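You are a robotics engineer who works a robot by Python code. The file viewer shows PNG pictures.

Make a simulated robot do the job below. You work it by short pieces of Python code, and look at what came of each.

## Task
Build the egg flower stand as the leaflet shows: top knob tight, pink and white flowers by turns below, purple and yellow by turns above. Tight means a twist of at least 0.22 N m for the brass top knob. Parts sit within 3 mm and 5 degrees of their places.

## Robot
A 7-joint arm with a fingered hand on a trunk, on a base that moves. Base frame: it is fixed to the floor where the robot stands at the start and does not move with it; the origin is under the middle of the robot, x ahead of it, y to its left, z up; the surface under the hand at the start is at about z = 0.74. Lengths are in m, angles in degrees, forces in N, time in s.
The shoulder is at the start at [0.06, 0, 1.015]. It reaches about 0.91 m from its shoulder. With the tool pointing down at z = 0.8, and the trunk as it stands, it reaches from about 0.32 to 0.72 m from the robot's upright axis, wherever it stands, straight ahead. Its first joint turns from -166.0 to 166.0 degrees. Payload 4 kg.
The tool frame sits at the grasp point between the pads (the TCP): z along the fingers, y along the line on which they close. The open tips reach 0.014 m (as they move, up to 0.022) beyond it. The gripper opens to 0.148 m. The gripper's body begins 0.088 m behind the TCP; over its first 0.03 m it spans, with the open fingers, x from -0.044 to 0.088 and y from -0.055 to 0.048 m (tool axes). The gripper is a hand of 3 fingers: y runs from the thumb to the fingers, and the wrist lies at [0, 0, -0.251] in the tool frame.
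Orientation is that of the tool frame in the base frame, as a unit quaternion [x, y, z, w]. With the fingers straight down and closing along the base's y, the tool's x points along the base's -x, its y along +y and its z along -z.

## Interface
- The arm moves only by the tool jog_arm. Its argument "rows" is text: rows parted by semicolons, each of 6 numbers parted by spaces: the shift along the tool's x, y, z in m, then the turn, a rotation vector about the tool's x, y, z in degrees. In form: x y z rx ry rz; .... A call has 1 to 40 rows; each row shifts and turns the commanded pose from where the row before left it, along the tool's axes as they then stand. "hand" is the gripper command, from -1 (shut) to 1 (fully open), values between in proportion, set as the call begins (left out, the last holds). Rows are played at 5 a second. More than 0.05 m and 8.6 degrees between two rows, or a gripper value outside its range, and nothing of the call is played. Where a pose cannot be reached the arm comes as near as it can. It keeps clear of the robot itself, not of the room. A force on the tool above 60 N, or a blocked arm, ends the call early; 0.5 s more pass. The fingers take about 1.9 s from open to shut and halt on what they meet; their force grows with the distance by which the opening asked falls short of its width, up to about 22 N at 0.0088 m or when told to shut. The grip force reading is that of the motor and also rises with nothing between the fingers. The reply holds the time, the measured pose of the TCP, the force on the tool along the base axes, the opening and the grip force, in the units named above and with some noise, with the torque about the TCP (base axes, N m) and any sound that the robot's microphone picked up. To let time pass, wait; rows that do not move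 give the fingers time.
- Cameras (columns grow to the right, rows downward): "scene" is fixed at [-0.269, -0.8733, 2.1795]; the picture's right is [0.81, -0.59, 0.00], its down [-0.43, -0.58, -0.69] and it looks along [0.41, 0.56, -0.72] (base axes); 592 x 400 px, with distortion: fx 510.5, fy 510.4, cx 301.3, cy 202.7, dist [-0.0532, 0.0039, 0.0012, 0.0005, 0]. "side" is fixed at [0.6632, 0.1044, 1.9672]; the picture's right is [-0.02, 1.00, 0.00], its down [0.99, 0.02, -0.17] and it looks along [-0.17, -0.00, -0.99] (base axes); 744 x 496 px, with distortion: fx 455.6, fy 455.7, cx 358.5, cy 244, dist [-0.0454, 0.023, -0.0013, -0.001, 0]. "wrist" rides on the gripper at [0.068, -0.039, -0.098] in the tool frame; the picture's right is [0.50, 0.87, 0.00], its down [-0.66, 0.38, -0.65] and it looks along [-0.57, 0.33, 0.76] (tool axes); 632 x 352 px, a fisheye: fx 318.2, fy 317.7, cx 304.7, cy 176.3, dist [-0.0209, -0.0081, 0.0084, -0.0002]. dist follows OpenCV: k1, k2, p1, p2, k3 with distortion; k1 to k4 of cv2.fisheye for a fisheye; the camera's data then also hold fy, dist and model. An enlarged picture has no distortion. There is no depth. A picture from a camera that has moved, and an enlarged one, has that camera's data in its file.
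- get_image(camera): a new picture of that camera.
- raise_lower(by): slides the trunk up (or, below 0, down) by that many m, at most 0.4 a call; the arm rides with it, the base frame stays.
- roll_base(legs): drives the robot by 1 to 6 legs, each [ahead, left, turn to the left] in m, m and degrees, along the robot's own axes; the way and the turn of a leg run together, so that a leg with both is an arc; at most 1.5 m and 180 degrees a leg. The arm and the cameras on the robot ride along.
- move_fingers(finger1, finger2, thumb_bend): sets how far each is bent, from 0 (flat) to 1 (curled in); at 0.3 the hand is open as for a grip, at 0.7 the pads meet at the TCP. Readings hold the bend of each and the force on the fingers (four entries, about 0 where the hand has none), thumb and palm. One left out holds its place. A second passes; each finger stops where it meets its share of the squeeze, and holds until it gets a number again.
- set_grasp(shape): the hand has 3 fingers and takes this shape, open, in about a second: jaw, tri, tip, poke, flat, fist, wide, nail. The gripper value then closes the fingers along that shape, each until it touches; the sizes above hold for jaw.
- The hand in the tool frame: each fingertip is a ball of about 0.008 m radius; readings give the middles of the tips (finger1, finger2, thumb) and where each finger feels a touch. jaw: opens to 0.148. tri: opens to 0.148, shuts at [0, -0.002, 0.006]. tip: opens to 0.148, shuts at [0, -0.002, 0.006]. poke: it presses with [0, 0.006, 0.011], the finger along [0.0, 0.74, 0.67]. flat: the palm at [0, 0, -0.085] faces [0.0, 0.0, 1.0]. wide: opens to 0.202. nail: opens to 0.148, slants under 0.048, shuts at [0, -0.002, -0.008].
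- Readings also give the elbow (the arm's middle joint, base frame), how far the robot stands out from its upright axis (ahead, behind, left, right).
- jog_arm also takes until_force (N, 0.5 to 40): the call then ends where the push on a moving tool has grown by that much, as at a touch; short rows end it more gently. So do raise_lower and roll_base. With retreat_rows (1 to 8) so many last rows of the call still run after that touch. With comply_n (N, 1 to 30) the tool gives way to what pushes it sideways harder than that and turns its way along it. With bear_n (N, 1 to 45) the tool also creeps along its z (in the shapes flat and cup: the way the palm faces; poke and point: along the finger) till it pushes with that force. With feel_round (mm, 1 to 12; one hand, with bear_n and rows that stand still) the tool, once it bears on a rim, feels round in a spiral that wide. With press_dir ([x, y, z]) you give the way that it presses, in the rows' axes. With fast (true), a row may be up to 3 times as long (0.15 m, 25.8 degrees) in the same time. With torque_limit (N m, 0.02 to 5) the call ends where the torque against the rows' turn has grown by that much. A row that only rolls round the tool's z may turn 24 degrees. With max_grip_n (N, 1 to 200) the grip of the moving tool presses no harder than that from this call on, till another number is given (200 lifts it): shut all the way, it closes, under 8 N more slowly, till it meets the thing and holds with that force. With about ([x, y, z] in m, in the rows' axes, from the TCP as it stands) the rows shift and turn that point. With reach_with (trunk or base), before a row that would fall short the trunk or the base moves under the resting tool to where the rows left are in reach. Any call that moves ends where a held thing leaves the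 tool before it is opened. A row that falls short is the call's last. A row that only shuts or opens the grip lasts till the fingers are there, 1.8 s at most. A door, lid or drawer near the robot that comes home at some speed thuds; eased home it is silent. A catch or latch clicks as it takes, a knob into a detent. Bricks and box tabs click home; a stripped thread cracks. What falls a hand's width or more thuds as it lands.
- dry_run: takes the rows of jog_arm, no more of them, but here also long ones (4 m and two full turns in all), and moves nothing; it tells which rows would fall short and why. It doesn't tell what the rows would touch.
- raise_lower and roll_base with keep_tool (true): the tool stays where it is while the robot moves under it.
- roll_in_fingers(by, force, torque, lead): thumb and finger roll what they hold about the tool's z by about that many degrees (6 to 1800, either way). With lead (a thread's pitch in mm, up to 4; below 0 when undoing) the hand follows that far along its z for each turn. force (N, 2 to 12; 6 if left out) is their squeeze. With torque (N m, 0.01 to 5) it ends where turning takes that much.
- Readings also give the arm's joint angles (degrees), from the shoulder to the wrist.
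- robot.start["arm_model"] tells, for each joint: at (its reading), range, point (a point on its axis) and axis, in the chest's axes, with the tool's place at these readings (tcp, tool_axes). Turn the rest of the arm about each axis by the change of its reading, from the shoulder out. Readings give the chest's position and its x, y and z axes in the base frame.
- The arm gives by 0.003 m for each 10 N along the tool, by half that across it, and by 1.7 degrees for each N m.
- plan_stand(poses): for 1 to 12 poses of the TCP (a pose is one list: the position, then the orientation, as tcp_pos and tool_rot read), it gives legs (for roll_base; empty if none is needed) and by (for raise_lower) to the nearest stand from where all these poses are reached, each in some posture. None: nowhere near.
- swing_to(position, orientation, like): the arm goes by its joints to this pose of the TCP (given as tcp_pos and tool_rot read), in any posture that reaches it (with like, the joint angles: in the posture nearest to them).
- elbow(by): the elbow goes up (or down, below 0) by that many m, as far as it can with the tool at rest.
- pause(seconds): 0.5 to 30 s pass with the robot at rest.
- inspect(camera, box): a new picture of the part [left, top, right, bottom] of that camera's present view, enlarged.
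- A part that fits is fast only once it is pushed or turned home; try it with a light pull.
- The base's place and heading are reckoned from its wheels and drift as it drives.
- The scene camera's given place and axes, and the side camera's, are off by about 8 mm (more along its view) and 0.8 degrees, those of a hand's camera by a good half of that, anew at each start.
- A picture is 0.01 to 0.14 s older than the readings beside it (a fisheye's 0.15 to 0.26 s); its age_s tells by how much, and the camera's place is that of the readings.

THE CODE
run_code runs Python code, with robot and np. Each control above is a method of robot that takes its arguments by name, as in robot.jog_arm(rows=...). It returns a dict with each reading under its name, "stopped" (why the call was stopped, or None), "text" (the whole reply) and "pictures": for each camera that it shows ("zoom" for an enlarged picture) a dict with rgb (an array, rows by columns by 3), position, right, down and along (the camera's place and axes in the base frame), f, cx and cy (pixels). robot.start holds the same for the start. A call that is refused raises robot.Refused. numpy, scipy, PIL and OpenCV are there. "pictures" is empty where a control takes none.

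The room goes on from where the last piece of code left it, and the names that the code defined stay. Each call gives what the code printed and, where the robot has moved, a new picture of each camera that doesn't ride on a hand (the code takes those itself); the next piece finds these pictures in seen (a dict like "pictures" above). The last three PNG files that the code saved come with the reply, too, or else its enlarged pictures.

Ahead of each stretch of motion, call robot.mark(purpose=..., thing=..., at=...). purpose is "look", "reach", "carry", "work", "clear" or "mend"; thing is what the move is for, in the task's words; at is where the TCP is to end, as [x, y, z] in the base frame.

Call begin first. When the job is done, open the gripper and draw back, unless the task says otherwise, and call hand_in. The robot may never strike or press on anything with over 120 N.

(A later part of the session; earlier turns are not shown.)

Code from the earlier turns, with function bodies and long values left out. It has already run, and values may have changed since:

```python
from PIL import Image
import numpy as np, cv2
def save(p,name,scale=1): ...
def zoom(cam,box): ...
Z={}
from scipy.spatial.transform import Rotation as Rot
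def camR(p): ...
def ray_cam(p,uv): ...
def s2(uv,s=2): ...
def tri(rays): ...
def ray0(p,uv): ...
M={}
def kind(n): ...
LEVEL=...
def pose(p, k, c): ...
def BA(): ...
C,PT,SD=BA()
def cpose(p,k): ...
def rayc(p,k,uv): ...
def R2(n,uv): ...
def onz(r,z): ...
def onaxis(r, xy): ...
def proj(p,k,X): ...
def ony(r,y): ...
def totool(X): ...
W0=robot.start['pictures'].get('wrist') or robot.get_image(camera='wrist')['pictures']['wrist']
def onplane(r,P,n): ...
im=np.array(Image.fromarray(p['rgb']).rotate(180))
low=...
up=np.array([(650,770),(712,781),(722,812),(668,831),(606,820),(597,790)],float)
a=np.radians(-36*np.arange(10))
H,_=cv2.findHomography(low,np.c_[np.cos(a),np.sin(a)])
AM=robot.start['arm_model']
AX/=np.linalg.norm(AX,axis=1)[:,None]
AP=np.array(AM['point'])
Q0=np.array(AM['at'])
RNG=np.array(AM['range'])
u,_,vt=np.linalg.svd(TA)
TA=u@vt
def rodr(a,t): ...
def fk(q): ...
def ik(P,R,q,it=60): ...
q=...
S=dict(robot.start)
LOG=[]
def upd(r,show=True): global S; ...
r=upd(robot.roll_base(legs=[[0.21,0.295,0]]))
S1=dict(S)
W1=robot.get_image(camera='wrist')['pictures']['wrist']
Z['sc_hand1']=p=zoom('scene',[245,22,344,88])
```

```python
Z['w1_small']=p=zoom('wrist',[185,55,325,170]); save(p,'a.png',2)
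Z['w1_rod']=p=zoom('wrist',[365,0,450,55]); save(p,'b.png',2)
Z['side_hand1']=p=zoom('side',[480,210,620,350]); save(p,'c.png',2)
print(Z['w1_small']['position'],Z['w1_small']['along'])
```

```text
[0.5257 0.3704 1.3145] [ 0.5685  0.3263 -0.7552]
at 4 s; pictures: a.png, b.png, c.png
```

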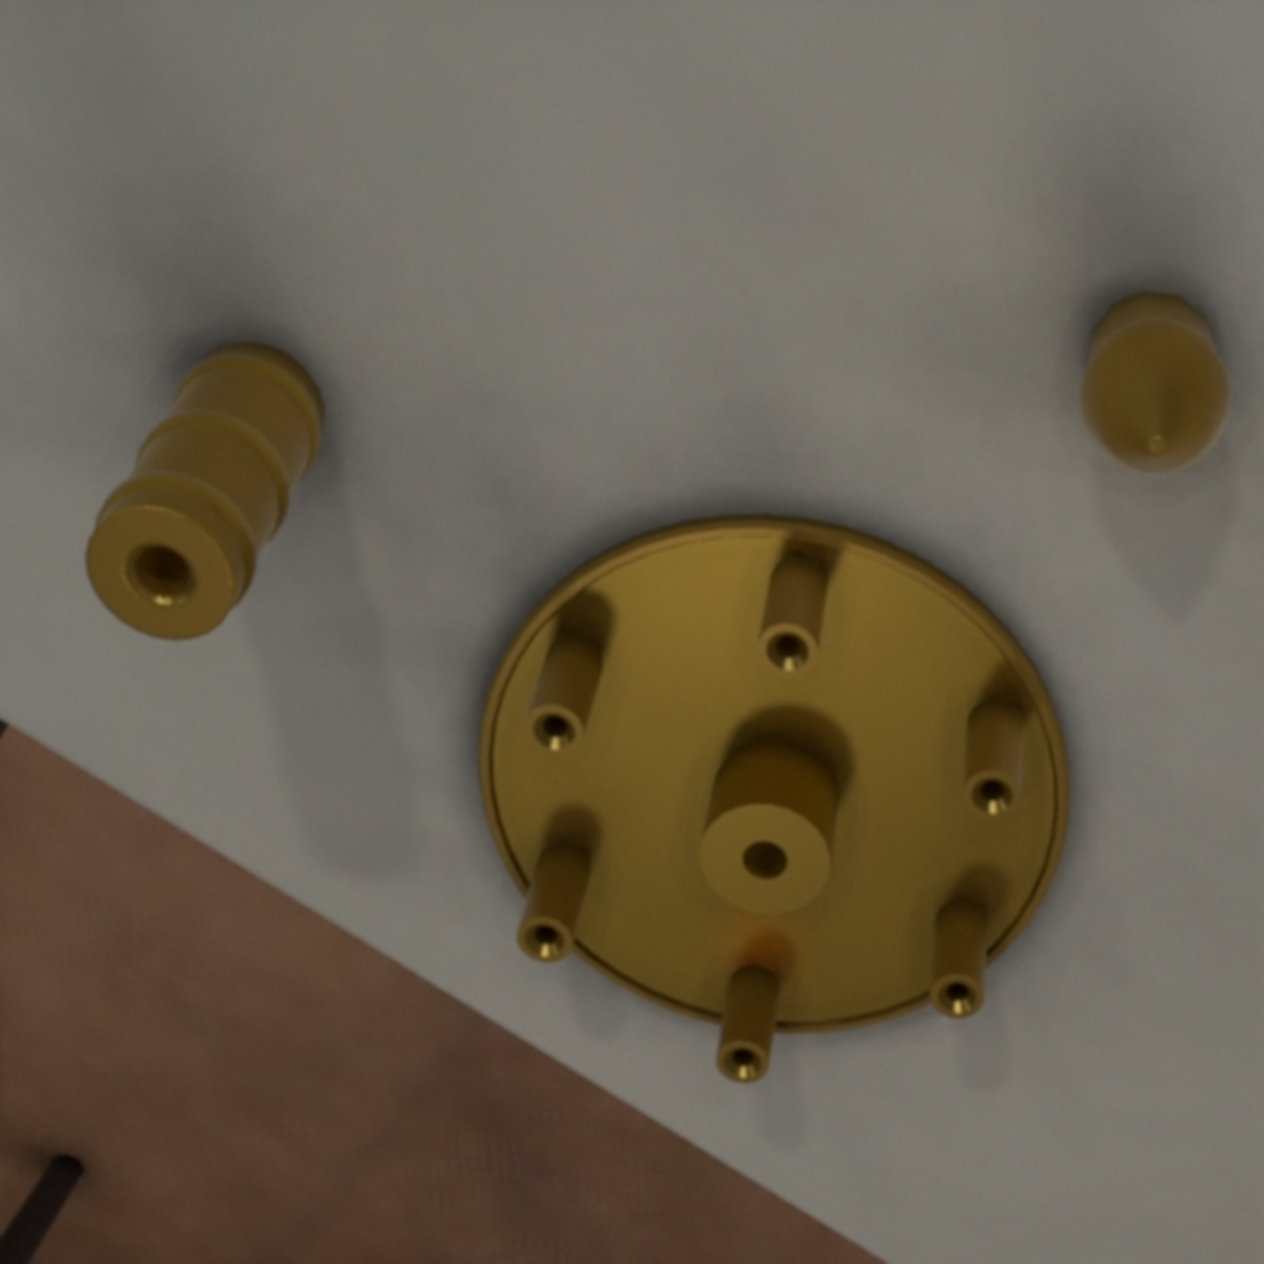

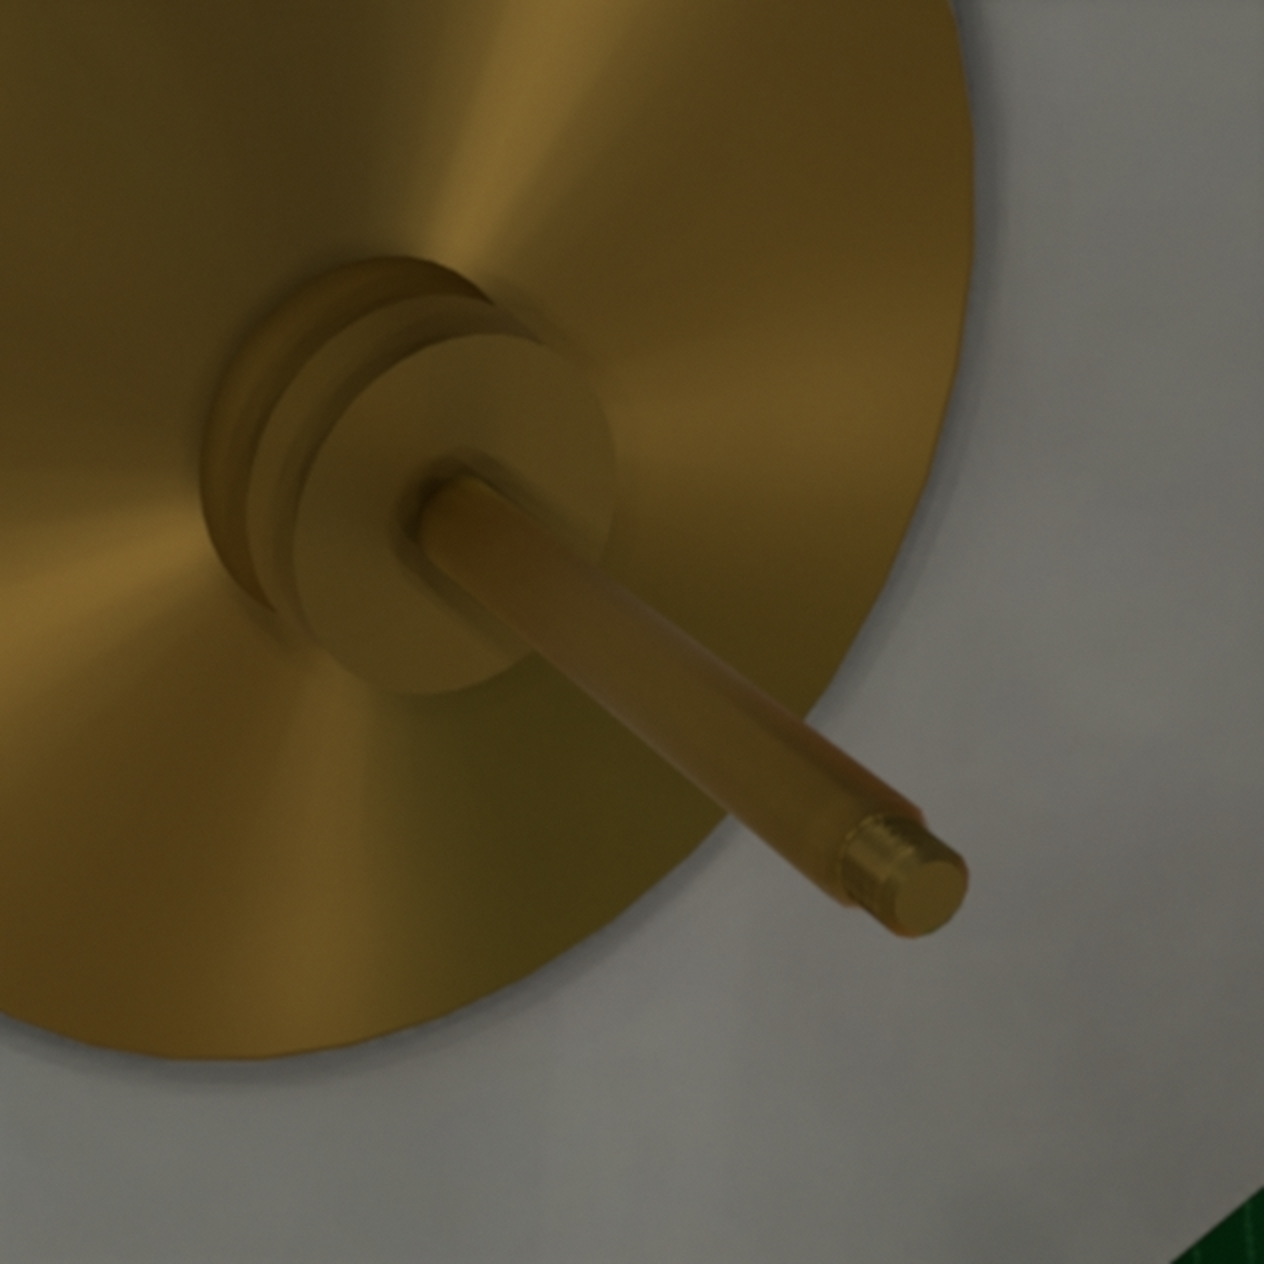

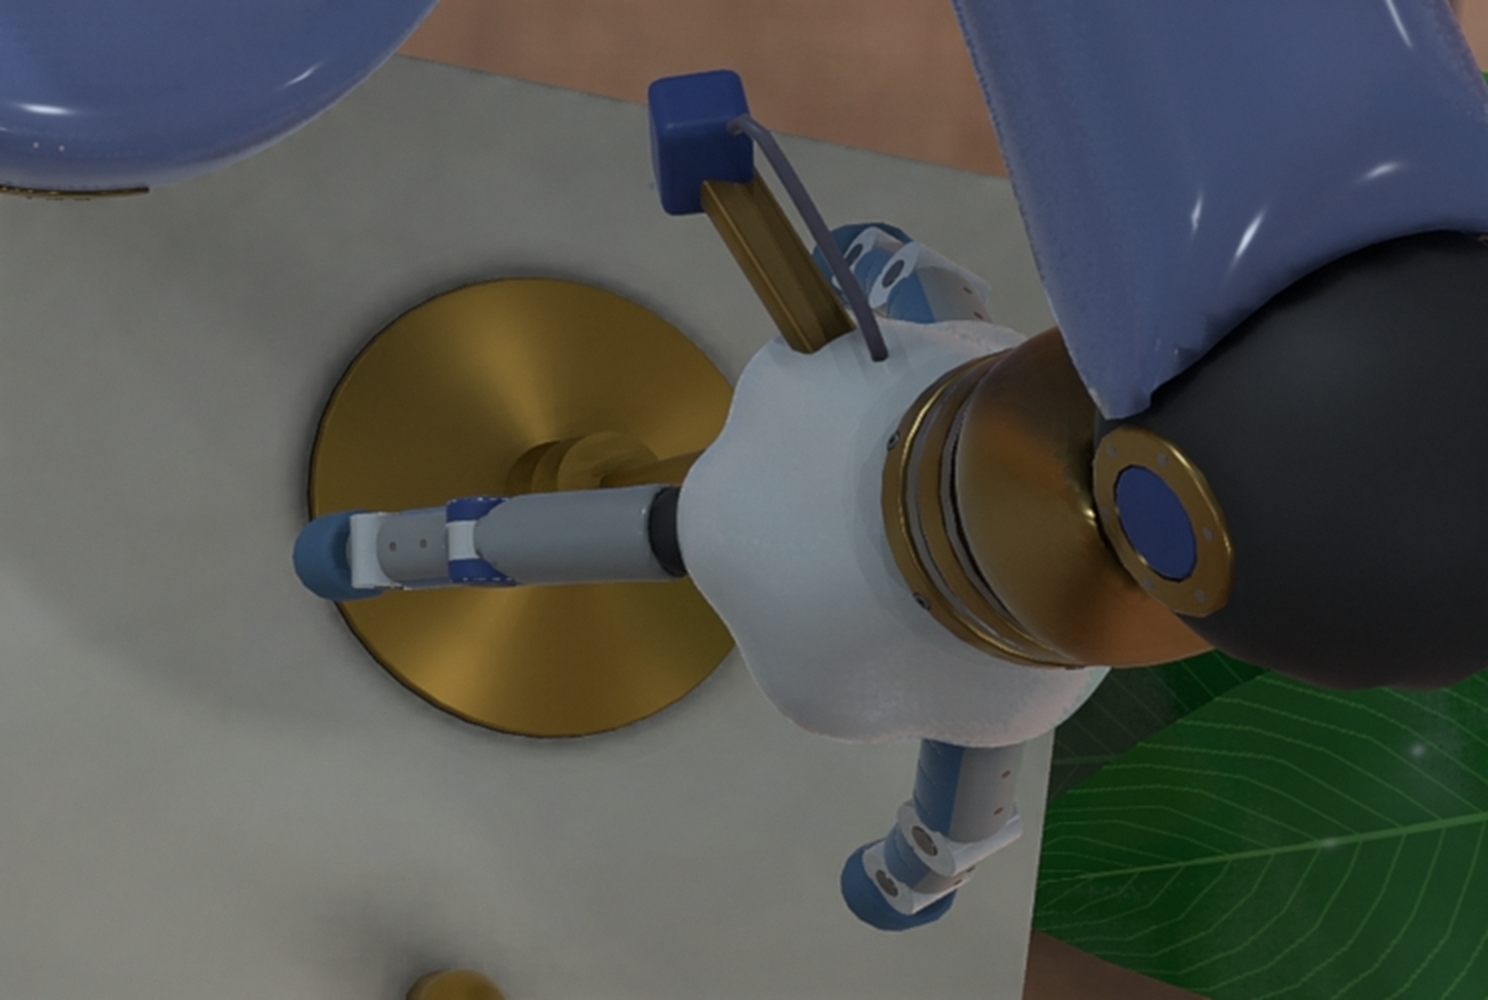

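```python
th=np.radians(40.85); e_r=np.array([.8660254,-.5,0])
RCT=np.array([[.5,.8660254,0],list(-e_r*np.cos(th)+np.array([0,0,-np.sin(th)])),list(-e_r*np.sin(th)+np.array([0,0,np.cos(th)]))]).T
CCT=np.array([0.068,-0.0392,-0.0977])
def tool_of(p):
    R=camR(p)@RCT.T; return np.array(p['position'])-R@CCT,R
for s,w in ((robot.start,W0),(S1,W1)):
    P,R=tool_of(w); print(P-np.array(s['tcp_pos']),np.degrees(Rot.from_matrix(R@Rot.from_quat(s['tool_rot']).as_matrix().T).as_rotvec()))
EP={'w0':(tool_of(W0),0),'w1':(tool_of(W1),1)}     # epoch -> (tool pose as read, stand)
STANDC={0:np.zeros(3),1:np.array([.214,.296,0])}
Z['w0_full']=W0; Z['w1_full']=W1
for k,uv in {'S4':(788,647),'S5':(992,794),'S0':(958,997),'S1':(743,1061),'S2':(545,940),'S3':(556,728),'Shub':(765,859),'spacer':(160,571),'knob':(1157,444)}.items(): M[k].append(('w1_small',uv))
M['knob'].append(('sc_rod',(980,376)))
M['collar']=[('side_base',(745,482)),('sc_rod',(466,463)),('w0_base',(468,504)),('w1_rod',(457,514))]
M['rod']=[('side_base',(1062,403)),('sc_rod',(434,78)),('w1_rod',(931,897))]
# points on the hand: (name, picture, epoch, uv)
HP=[('tm','sc_hand','w0',(707,512)),('td','sc_hand','w0',(734,615)),('fm','sc_hand','w0',(366,408)),('fd','sc_hand','w0',(331,492)),('dot','sc_hand','w0',(480,418)),
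    ('tm','sc_hand1','w1',(671,528)),('td','sc_hand1','w1',(700,646)),('fm','sc_hand1','w1',(332,448)),('fd','sc_hand1','w1',(297,548)),('dot','sc_hand1','w1',(448,402)),
    ('dot','side_hand1','w1',(652,186)),('fm','side_hand1','w1',(894,273)),('fd','side_hand1','w1',(855,254)),
    ('tm','w0_full','w0',(186,296)),('td','w0_full','w0',(220,153)),('fm','w0_full','w0',(1072,299)),('fd','w0_full','w0',(1021,159))]
TIPS=np.array([[.071,.041,.006],[-.071,.041,.006],[0,-.082,.006]])
KN=[('sc_hand','w0',(768,662),TIPS[2],.001),('sc_hand','w0',(316,522),TIPS[0],.001),('side_hand','w0',(289,448),TIPS[2],.001),('side_hand','w0',(1043,888),TIPS[1],.001),
    ('sc_hand1','w1',(734,704),TIPS[2],.001),('sc_hand1','w1',(280,594),TIPS[0],.001),('side_hand1','w1',(337,556),TIPS[2],.001),('side_hand1','w1',(886,885),TIPS[1],.001)]
VERT=[('rod','collar')]
def rv(v): return cv2.Rodrigues(np.asarray(v,float))[0]
def stand_tf(s,x):
    R=rv([0,0,x[2]]); c=STANDC[s]; return R, c-R@c+np.array([x[0],x[1],0])
SOL={}
def BA(verbose=True):
    global C,PT,SD,ST,HPT,EPC
    names=list(M); hn=sorted({h[0] for h in HP}); eps=list(EP); sts=[s for s in STANDC if s]
    keys=[('C',k,6) for k in ('side','scene','wrist')]+[('S',s,3) for s in sts]+[('E',e,6) for e in eps]+[('H',h,3) for h in hn]+[('X',k,3) for k in names]
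    idx={};x0=[];n=0
    for a,b,m in keys:
        idx[a,b]=slice(n,n+m);n+=m
        if (a,b) in SOL: x0+=list(SOL[a,b])
        elif a=='X': x0+=list(PT[b] if b in PT else tri([ray0(Z[n_],s2(uv)) for n_,uv in M[b]])[0])
        elif a=='H': x0+=[0.02,-0.03,-0.03]
        else: x0+=[0.]*m
    byp={}
    for k in names:
        for n_,uv in M[k]:
            d=ray_cam(Z[n_],s2(uv)); byp.setdefault(n_,[]).append((k,d[:2]/d[2]))
    BP={n_:(np.array([np.arange(idx['X',k].start,idx['X',k].stop) for k,_ in L]),np.array([d for _,d in L])) for n_,L in byp.items()}
    CR={n_:camR(Z[n_]) for n_ in set(byp)|{h[1] for h in HP}|{k[0] for k in KN}}
    HD=[ray_cam(Z[h[1]],s2(h[3])) for h in HP]; KD=[ray_cam(Z[k[0]],s2(k[2])) for k in KN]
    def f(x,vb=False):
        res=[];TP={}
        for e in eps:
            (P,R),s=EP[e]; ee=x[idx['E',e]]; P=P+ee[:3];R=rv(ee[3:])@R
            if s: Rs,ts=stand_tf(s,x[idx['S',s]]); P=Rs@P+ts;R=Rs@R
            TP[e]=(P,R); res.append(ee/np.array([.0003]*3+[.001]*3))
        cc={k:(x[idx['C',k]][:3],rv(x[idx['C',k]][3:])) for k in ('side','scene','wrist')}; CP={}
        for n_ in CR:
            k=kind(n_)
            if k=='wrist': P,R=TP[n_.split('_')[0]]; o=P+R@CCT;Rc=R@RCT
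            else: o=np.array(Z[n_]['position']);Rc=CR[n_]
            CP[n_]=(o+Rc@cc[k][0],Rc@cc[k][1])
        for n_,(I,D) in BP.items():
            o,R=CP[n_]; v=(x[I]-o)@R; e=(v[:,:2]/v[:,2:]-D)*Z[n_]['f']/0.6; res.append(e.ravel())
            if vb:
                for (k,_),ee in zip(byp[n_],e):
                    if np.abs(ee).max()>2: print('  res',k,n_,ee.round(1))
        for (h,n_,e,uv),d in zip(HP,HD):
            P,R=TP[e];o,Rc=CP[n_];v=(P+R@x[idx['H',h]]-o)@Rc; r_=(v[:2]/v[2]-d[:2]/d[2])*Z[n_]['f']/0.7*d[2];res.append(r_)
            if vb and np.abs(r_).max()>2: print('  hand',h,n_,r_.round(1))
        for (n_,e,uv,Y,s),d in zip(KN,KD):
            P,R=TP[e];o,Rc=CP[n_];v=(P+R@Y-o)@Rc; r_=(v[:2]-d[:2]/d[2]*v[2])/s;res.append(r_)
            if vb and np.abs(r_).max()>1.5: print('  tip',n_,r_.round(1))
        for L in LEVEL:
            z=np.array([x[idx['X',k]][2] for k in L]); res.append((z-z.mean())/0.0003)
        for a,b in VERT: res.append((x[idx['X',a]]-x[idx['X',b]])[:2]/0.0003)
        for k in ('side','scene'): res.append(x[idx['C',k]]/np.array([.005,.005,.01,.009,.009,.009]))
        res.append(x[idx['C','wrist']]/np.array([.003,.003,.005,.005,.005,.005]))
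        for s in sts: res.append(x[idx['S',s]]/np.array([.01,.01,.02]))
        return np.concatenate(res)
    x=np.array(x0)
    for it in range(8):
        r=f(x); J=np.array([(f(x+1e-6*np.eye(n)[i])-r)/1e-6 for i in range(n)]).T
        w=1/np.sqrt(np.maximum(1,np.abs(r)/2.5)) if it>1 else np.ones(len(r))
        dx=-np.linalg.lstsq(J*w[:,None],r*w,rcond=None)[0]; x=x+dx
        if it>2 and np.abs(dx).max()<2e-5: break
    r=f(x,verbose); sd=np.sqrt(np.diag(np.linalg.inv(J.T@J)))
    for k in idx: SOL[k]=x[idx[k]]
    C={k:SOL['C',k] for k in ('side','scene','wrist')};PT={k:SOL['X',k] for k in names};SD={k:sd[idx['X',k]] for k in names}
    ST={s:stand_tf(s,SOL['S',s]) for s in sts};ST[0]=(np.eye(3),np.zeros(3));HPT={h:SOL['H',h] for h in hn}
    print('chi2',(r@r).round(1),'dof',len(r)-n)
    for k in C: print(k,(C[k][:3]*1000).round(1),np.degrees(C[k][3:]).round(2),'sd',(sd[idx['C',k]][:3]*1000).round(1),np.degrees(sd[idx['C',k]][3:]).round(2))
    for s in sts: print('stand',s,(SOL['S',s][:2]*1000).round(1),np.degrees(SOL['S',s][2]).round(2),'sd',(sd[idx['S',s]]*[1000,1000,57.3]).round(2))
    if verbose:
        for e in eps: print(e,(SOL['E',e][:3]*1000).round(1),np.degrees(SOL['E',e][3:]).round(2))
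BA()
for k in ['Bhub','B0','Shub','spacer','knob','collar','rod','F00','F33']: print(k,PT[k].round(4),(SD[k]*1000).round(1))
print({k:v.round(4) for k,v in HPT.items()})
```

```text
[-0.00021765 -0.00076781  0.00049017] [-0.05766088  0.08976098  0.05606992]
[-0.0002446  -0.00097959 -0.0010537 ] [0.06718775 0.03003772 0.06602217]
  res B9 side_big [ 2.2 -0.1]
  res S0 w1_small [-0. -2.]
  tip sc_hand1 [ 1.6 -0.4]
  tip side_hand1 [1.7 0.3]
chi2 139.6 dof 180
side [-3.2 -7.3  8. ] [ 0.06  0.25 -0.41] sd [1.5 1.2 2.7] [0.07 0.08 0.15]
scene [-9.  -3.3  9.2] [-0.48 -0.57  0.1 ] sd [3.2 1.3 4.8] [0.04 0.11 0.12]
wrist [-3.4  1.2  3. ] [0.27 0.53 0.  ] sd [0.6 0.5 0.9] [0.06 0.11 0.13]
stand 1 [1.2 3.5] -0.22 sd [1.16 1.33 0.09]
w0 [ 0.  -0.   0.4] [ 0.05 -0.05  0.02]
w1 [ 0.   0.  -0.4] [-0.04  0.07 -0.  ]
Bhub [0.4627 0.0474 0.7758] [0.7 0.8 1.5]
B0 [ 0.3594 -0.0009  0.78  ] [0.7 0.9 1.4]
Shub [0.8691 0.4793 0.776 ] [1.9 1.8 1.5]
spacer [0.8359 0.3326 0.8265] [1.6 1.5 1.4]
knob [0.7247 0.5032 0.7923] [1.6 1.6 1.4]
collar [0.5361 0.5468 0.8157] [1.4 1.5 1.4]
rod [0.5361 0.5469 0.9792] [1.4 1.5 1.1]
F00 [ 0.3169 -0.1101  0.918 ] [0.9 1.  1.1]
F33 [ 0.4779 -0.3465  0.918 ] [1.3 1.6 1.1]
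{'dot': array([ 0.0698, -0.0482, -0.0977]), 'fd': array([ 0.0716,  0.032 , -0.0135]), 'fm': array([ 0.062 ,  0.0255, -0.0455]), 'td': array([ 0.0083, -0.0776, -0.0138]), 'tm': array([ 0.0088, -0.0653, -0.0447])}
at 4 s; pictures: none, as the robot has not moved
```

```python
from scipy.spatial.transform import Slerp
STAND=1
def w2r(P,R=None):
    Rs,ts=ST[STAND]; Pr=Rs.T@(np.asarray(P)-ts)
    return Pr if R is None else (Pr,Rs.T@R)
def r2w(P,R):
    Rs,ts=ST[STAND]; return Rs@P+ts,Rs@R
def wpic():
    return robot.get_image(camera='wrist')['pictures']['wrist']
def cur():
    return r2w(*tool_of(wpic()))
def Rtool(psi,alpha=0.):
    a=np.radians(alpha);h=np.array([np.cos(np.radians(psi)),np.sin(np.radians(psi)),0]);up=np.array([0,0,1.])
    z=-up*np.cos(a)+h*np.sin(a);y=h*np.cos(a)+up*np.sin(a); return np.array([np.cross(y,z),y,z]).T
def path(way,blend=0.05,v=0.22,acc=0.35,w=36.,vend=None):
    """way: [(P,R)] incl. start. Rounded corners, eased speed; returns the poses of the rows."""
    Ps=[np.asarray(a[0],float) for a in way]; n=len(Ps)
    bl=blend if np.ndim(blend) else [blend]*(n-2)
    L=[np.linalg.norm(Ps[i+1]-Ps[i]) for i in range(n-1)]
    sl=Slerp(np.arange(n),Rot.from_matrix([a[1] for a in way]))
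    def lin(t):
        i=min(int(t),n-2); return Ps[i]+(Ps[i+1]-Ps[i])*(t-i), sl(t)
    ts=[];P=[];Q=[];t0=0.
    for i in range(1,n):
        a=min(bl[i-1]/max(L[i-1],1e-6),0.5 if i>1 else 0.9) if i<n-1 else 0
        b=min(bl[i-1]/max(L[i],1e-6),0.5 if i<n-2 else 0.9) if i<n-1 else 0
        for t in np.linspace(t0,i-a,40,endpoint=(i==n-1)):
            p,q=lin(t);P.append(p);Q.append(q)
        if i<n-1:
            (pa,qa),(pc,qc),(pb,qb)=lin(i-a),lin(i),lin(i+b); ra=(qc.inv()*qa).as_rotvec();rb=(qc.inv()*qb).as_rotvec()
            for s in np.linspace(0,1,30,endpoint=False):
                P.append((1-s)**2*pa+2*s*(1-s)*pc+s*s*pb);Q.append(qc*Rot.from_rotvec((1-s)**2*ra+s*s*rb))
        t0=i+b
    P=np.array(P);Q=Rot.concatenate(Q); dl=np.linalg.norm(np.diff(P,axis=0),axis=1); da=np.degrees((Q[:-1].inv()*Q[1:]).magnitude())
    ds=np.maximum(np.maximum(dl,da*v/w),1e-9); s=np.r_[0,np.cumsum(ds)]
    T=np.diff(P,axis=0)/ds[:,None]; kap=np.r_[0,np.linalg.norm(np.diff(T,axis=0),axis=1)/np.maximum((ds[1:]+ds[:-1])/2,1e-5),0]
    vm=np.minimum(v,np.maximum(np.sqrt(acc*1.5/np.maximum(kap,1e-6)),0.03)); vm[0]=0.01;vm[-1]=0.005
    for i in range(1,len(s)): vm[i]=min(vm[i],np.sqrt(vm[i-1]**2+2*acc*ds[i-1]))
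    for i in range(len(s)-2,-1,-1): vm[i]=min(vm[i],np.sqrt(vm[i+1]**2+2*acc*0.7*ds[i]))
    t=np.r_[0,np.cumsum(2*ds/(vm[1:]+vm[:-1]))]; N=max(1,int(np.ceil(t[-1]/0.2))); tt=np.linspace(0,t[-1],N+1)
    u=np.interp(tt,t,np.arange(len(t))); sq=Slerp(np.arange(len(t)),Q)(u).as_matrix()
    return [(np.array([np.interp(x,np.arange(len(t)),P[:,k]) for k in range(3)]),R) for x,R in zip(u,sq)]
def rows_of(poses):
    out=[]
    for (P,R),(P2,R2_) in zip(poses[:-1],poses[1:]):
        out.append(' '.join('%.5f'%x for x in R.T@(P2-P))+' '+' '.join('%.4f'%x for x in np.degrees(Rot.from_matrix(R.T@R2_).as_rotvec())))
    return out
def chest():
    return np.array(S['chest position']),np.array(S['chest axes']).T
def ikpath(poses,q=None,ch=None):
    q=np.array(S['joint angles']) if q is None else q; c,A=chest() if ch is None else ch; out=[];worst=0
    for P,R in poses:
        Pr,Rr=w2r(P,R); q,e=ik(A.T@(Pr-c),A.T@Rr,q,25); out.append(q);worst=max(worst,e)
    return np.array(out),worst
def plan(way,**k):
    poses=path([cur()]+list(way),**k); rows=rows_of(poses); return poses,rows
def check(poses,rows):
    q,e=ikpath(poses); print(len(rows),'rows; ik err %.4f'%e,'end q',q[-1].round(0),'margin',np.minimum(q-RNG[:,0],RNG[:,1]-q).min(0).round(0))
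    print(robot.dry_run(rows=';'.join(rows[:40]))['text'])
def run(rows,show=True,**k):
    assert len(rows)<=40,len(rows)
    return upd(robot.jog_arm(rows=';'.join(rows),**k),show)
def mark(purpose,thing,P): robot.mark(purpose=purpose,thing=thing,at=[round(float(x),4) for x in w2r(P)])
def handval(op): return float(np.clip(op/0.074-1,-1,1))
UP=np.array([0,0,1.])
pinch=np.array([0,0.0139,0.012]); Rg=Rtool(46,25)
Pg=PT['Bhub']-UP*0.009-Rg@pinch
poses,rows=plan([(Pg+UP*0.16+[0.02,0.02,0],Rtool(50,22)),(Pg+UP*0.05,Rg)],blend=0.1)
check(poses,rows)
Rp=Rtool(142,25)
for z in (1.03,0.84):
    q,e=ikpath([(np.r_[PT['rod'][:2],z]-Rp@pinch,Rp)]*4); print(q[-1].round(0),e)
```

```text
17 rows; ik err 0.0001 end q [ 103.   45.   35.  127.   -6.   27. -116.] margin [ 61.  69. 112.  10. 139.  29.  38.]
every row is in reach
fingertips at the last pose, as now bent (base frame): [[0.426, 0.11, 0.834], [0.529, 0.011, 0.834], [0.4, -0.02, 0.783]]
[ -14.   15.   13.  113.   21.   65. -126.] 3.613654912406492e-05
[   5.   45.   37.  119.   -6.   35. -111.] 4.182512490831992e-05
at 4 s; pictures: scene, side
```

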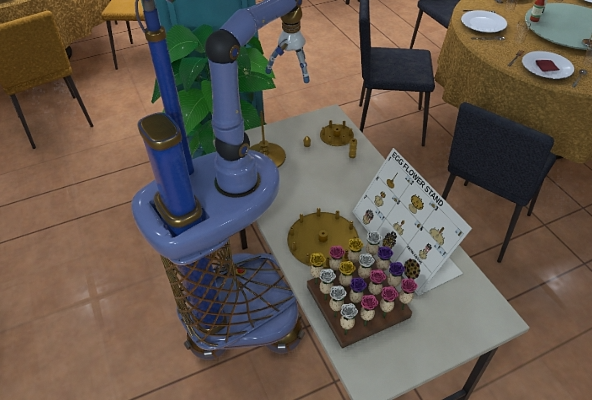

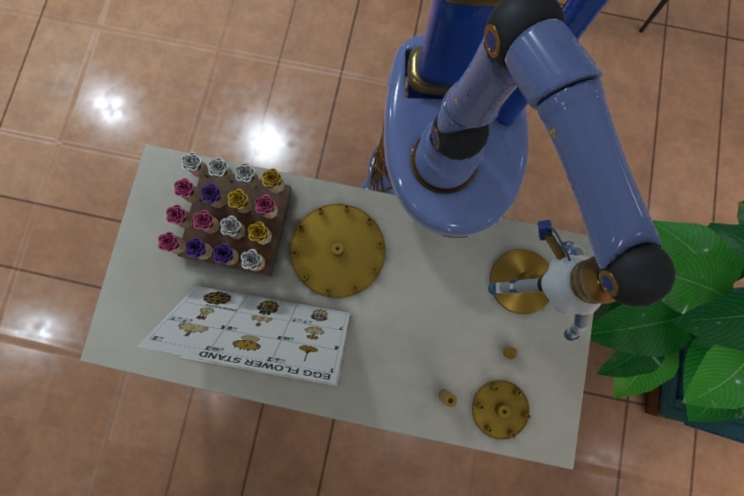

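```python
mark('reach','large tray',Pg)
r=run(rows,hand=handval(0.058)); print(r['bend'],r['fingertips'],r['chest position'],r['elbow'])
P,R=cur(); print('err',(P-poses[-1][0]).round(4),np.degrees(Rot.from_matrix(R@Rg.T).as_rotvec()).round(2))
W=wpic(); save(W,'a.png',2)
EP['w2']=(tool_of(W),1)
def boxof(p,k,X,m):
    uv=proj(p,k,X); return [max(0,uv[:,0].min()-m),max(0,uv[:,1].min()-m),min(p['rgb'].shape[1],uv[:,0].max()+m),min(p['rgb'].shape[0],uv[:,1].max()+m)]
SC=robot.start['pictures']['scene'];SI=robot.start['pictures']['side']
Z['sc_h2']=p=zoom('scene',boxof(SC,'scene',[P+UP*0.03],35)); save(p,'b.png',2)
```

```text
t 8.0 stop None tcp [0.4489, 0.0319, 0.8229] [0.364, 0.906, 0.199, 0.078] F [1.6, -0.3, 0.1] T [0.04, -0.02, 0.03] open 0.0586 grip 0.0 q [51.0, 42.0, -24.9, 126.7, 59.0, 45.7, -172.2]
[0.54, 0.54, 0.54] [[0.0324, 0.0182, 0.0059], [-0.0319, 0.0189, 0.0059], [-0.0001, -0.0366, 0.0057]] [0.2145, 0.296, 1.1145] [0.4193, 0.0906, 1.3429]
err [-0.0008 -0.      0.0004] [-0.08  0.34  0.21]
at 8 s; pictures: scene, side, a.png, b.png
```

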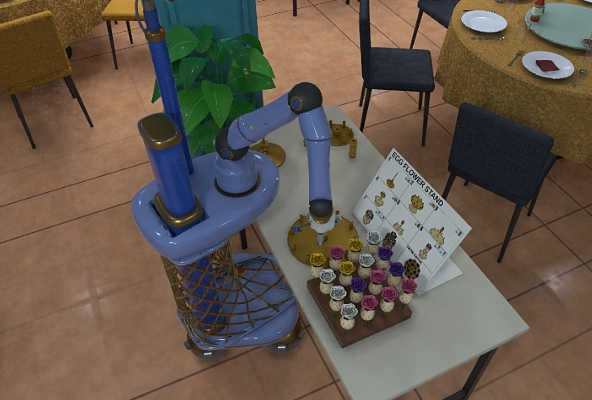

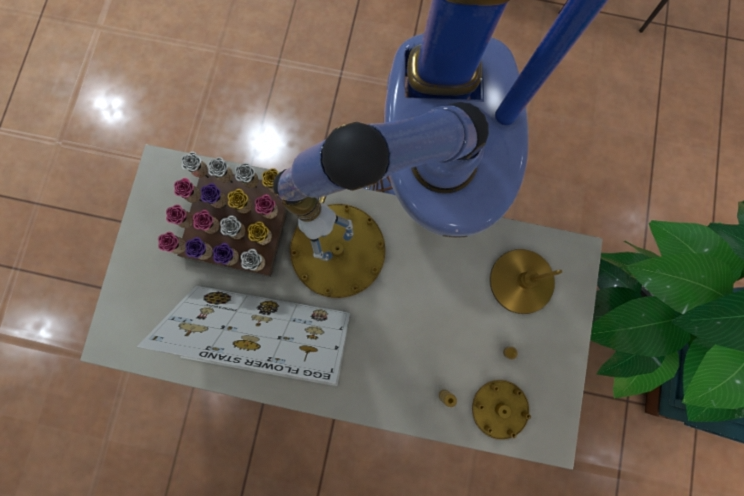

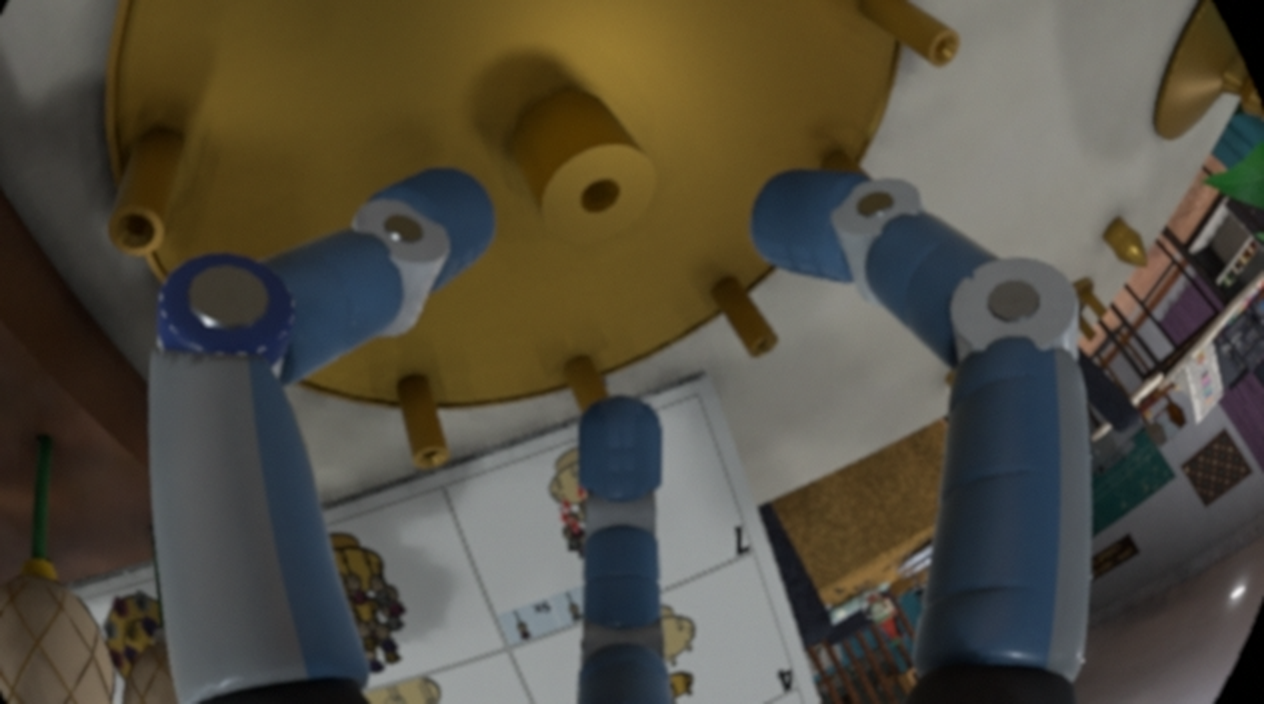

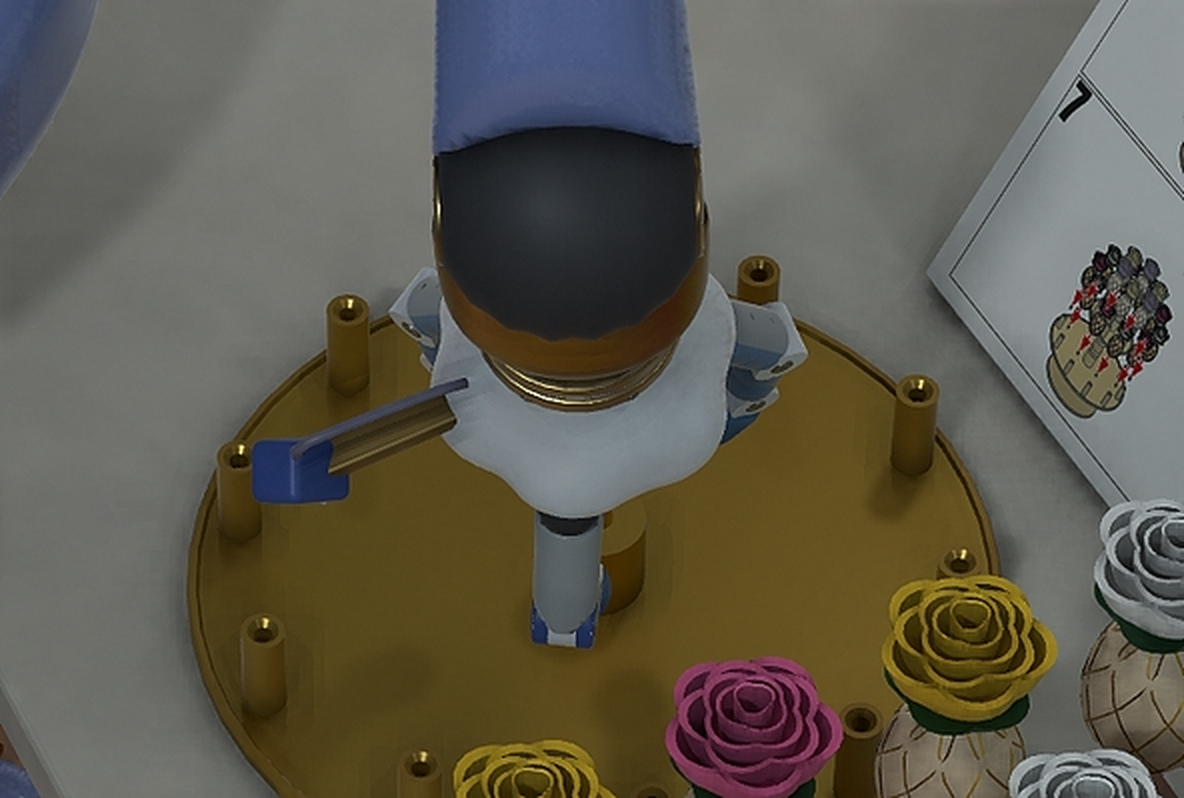

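```python
def wray_tool(p,uv):
    # ray of a wrist picture in the tool frame
    o=CCT+RCT@C['wrist'][:3]; return o,RCT@rv(C['wrist'][3:])@ray_cam(p,uv)
def fjoints(p,uvs):
    out=[]
    for uv,f in uvs:
        rad=np.array([0,-1.,0]) if f=='t' else np.array([.866,.5,0]); n=np.array([1.,0,0]) if f=='t' else np.array([.5,-.866,0])
        X=onplane(wray_tool(p,s2(uv)),n*0.0088,n); out.append((round(X@rad,4),round(X[2],4)))
    return out
print('open',fjoints(W0,[((186,296),'t'),((220,153),'t'),((1072,299),'f'),((1021,159),'f')]))
print('r=.037',fjoints(W,[((228,297),'t'),((402,229),'t'),((1014,300),'f'),((875,204),'f')]))
Z['w2_full']=W
Z['w2_hub']=p=zoom('wrist',[230,20,400,190]); save(p,'a.png',2)
Z['w2_l']=p=zoom('wrist',[0,200,110,352]); save(p,'b.png',2)
Z['side_h2']=p=zoom('side',[270,175,394,300]); save(p,'c.png',2)
def wpose(p):
    P,R=r2w(*tool_of(p)); return P+R@(CCT+RCT@C['wrist'][:3]),R@RCT@rv(C['wrist'][3:])
_cp=cpose
def cpose(p,k): return wpose(p) if k=='wrist' else _cp(p,k)
for k in ['Bhub']+['B%d'%i for i in range(10)]+['knob','h00','F00']: print(k,(proj(W,'wrist',PT[k])[0]*2+.5).round(0),(proj(Z['w2_hub'],'wrist',PT[k])[0]*2+.5).round(0))
```

```text
open [(np.float64(0.0653), np.float64(-0.0446)), (np.float64(0.0773), np.float64(-0.0145)), (np.float64(0.0665), np.float64(-0.0455)), (np.float64(0.0774), np.float64(-0.0145))]
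r=.037 [(np.float64(0.0606), np.float64(-0.0419)), (np.float64(0.0446), np.float64(-0.0136)), (np.float64(0.0597), np.float64(-0.0415)), (np.float64(0.0513), np.float64(-0.0099))]
Bhub [606. 204.] [538. 672.]
B0 [222. -85.] [-1338.  -965.]
B1 [ 612. -272.] [  564. -2113.]
B2 [ 893. -141.] [ 1893. -1175.]
B3 [952.  56.] [1938.  -36.]
B4 [892. 225.] [1563.  709.]
B5 [769. 352.] [1086. 1169.]
B6 [612. 436.] [ 556. 1446.]
B7 [436. 465.] [ -43. 1552.]
B8 [262. 416.] [-739. 1404.]
B9 [138. 240.] [-1431.   697.]
knob [1150.  270.] [3014.  792.]
h00 [-252.   88.] [-13420.  -3136.]
F00 [-745.  983.] [ 5480. -1125.]
at 8 s; pictures: a.png, b.png, c.png
```

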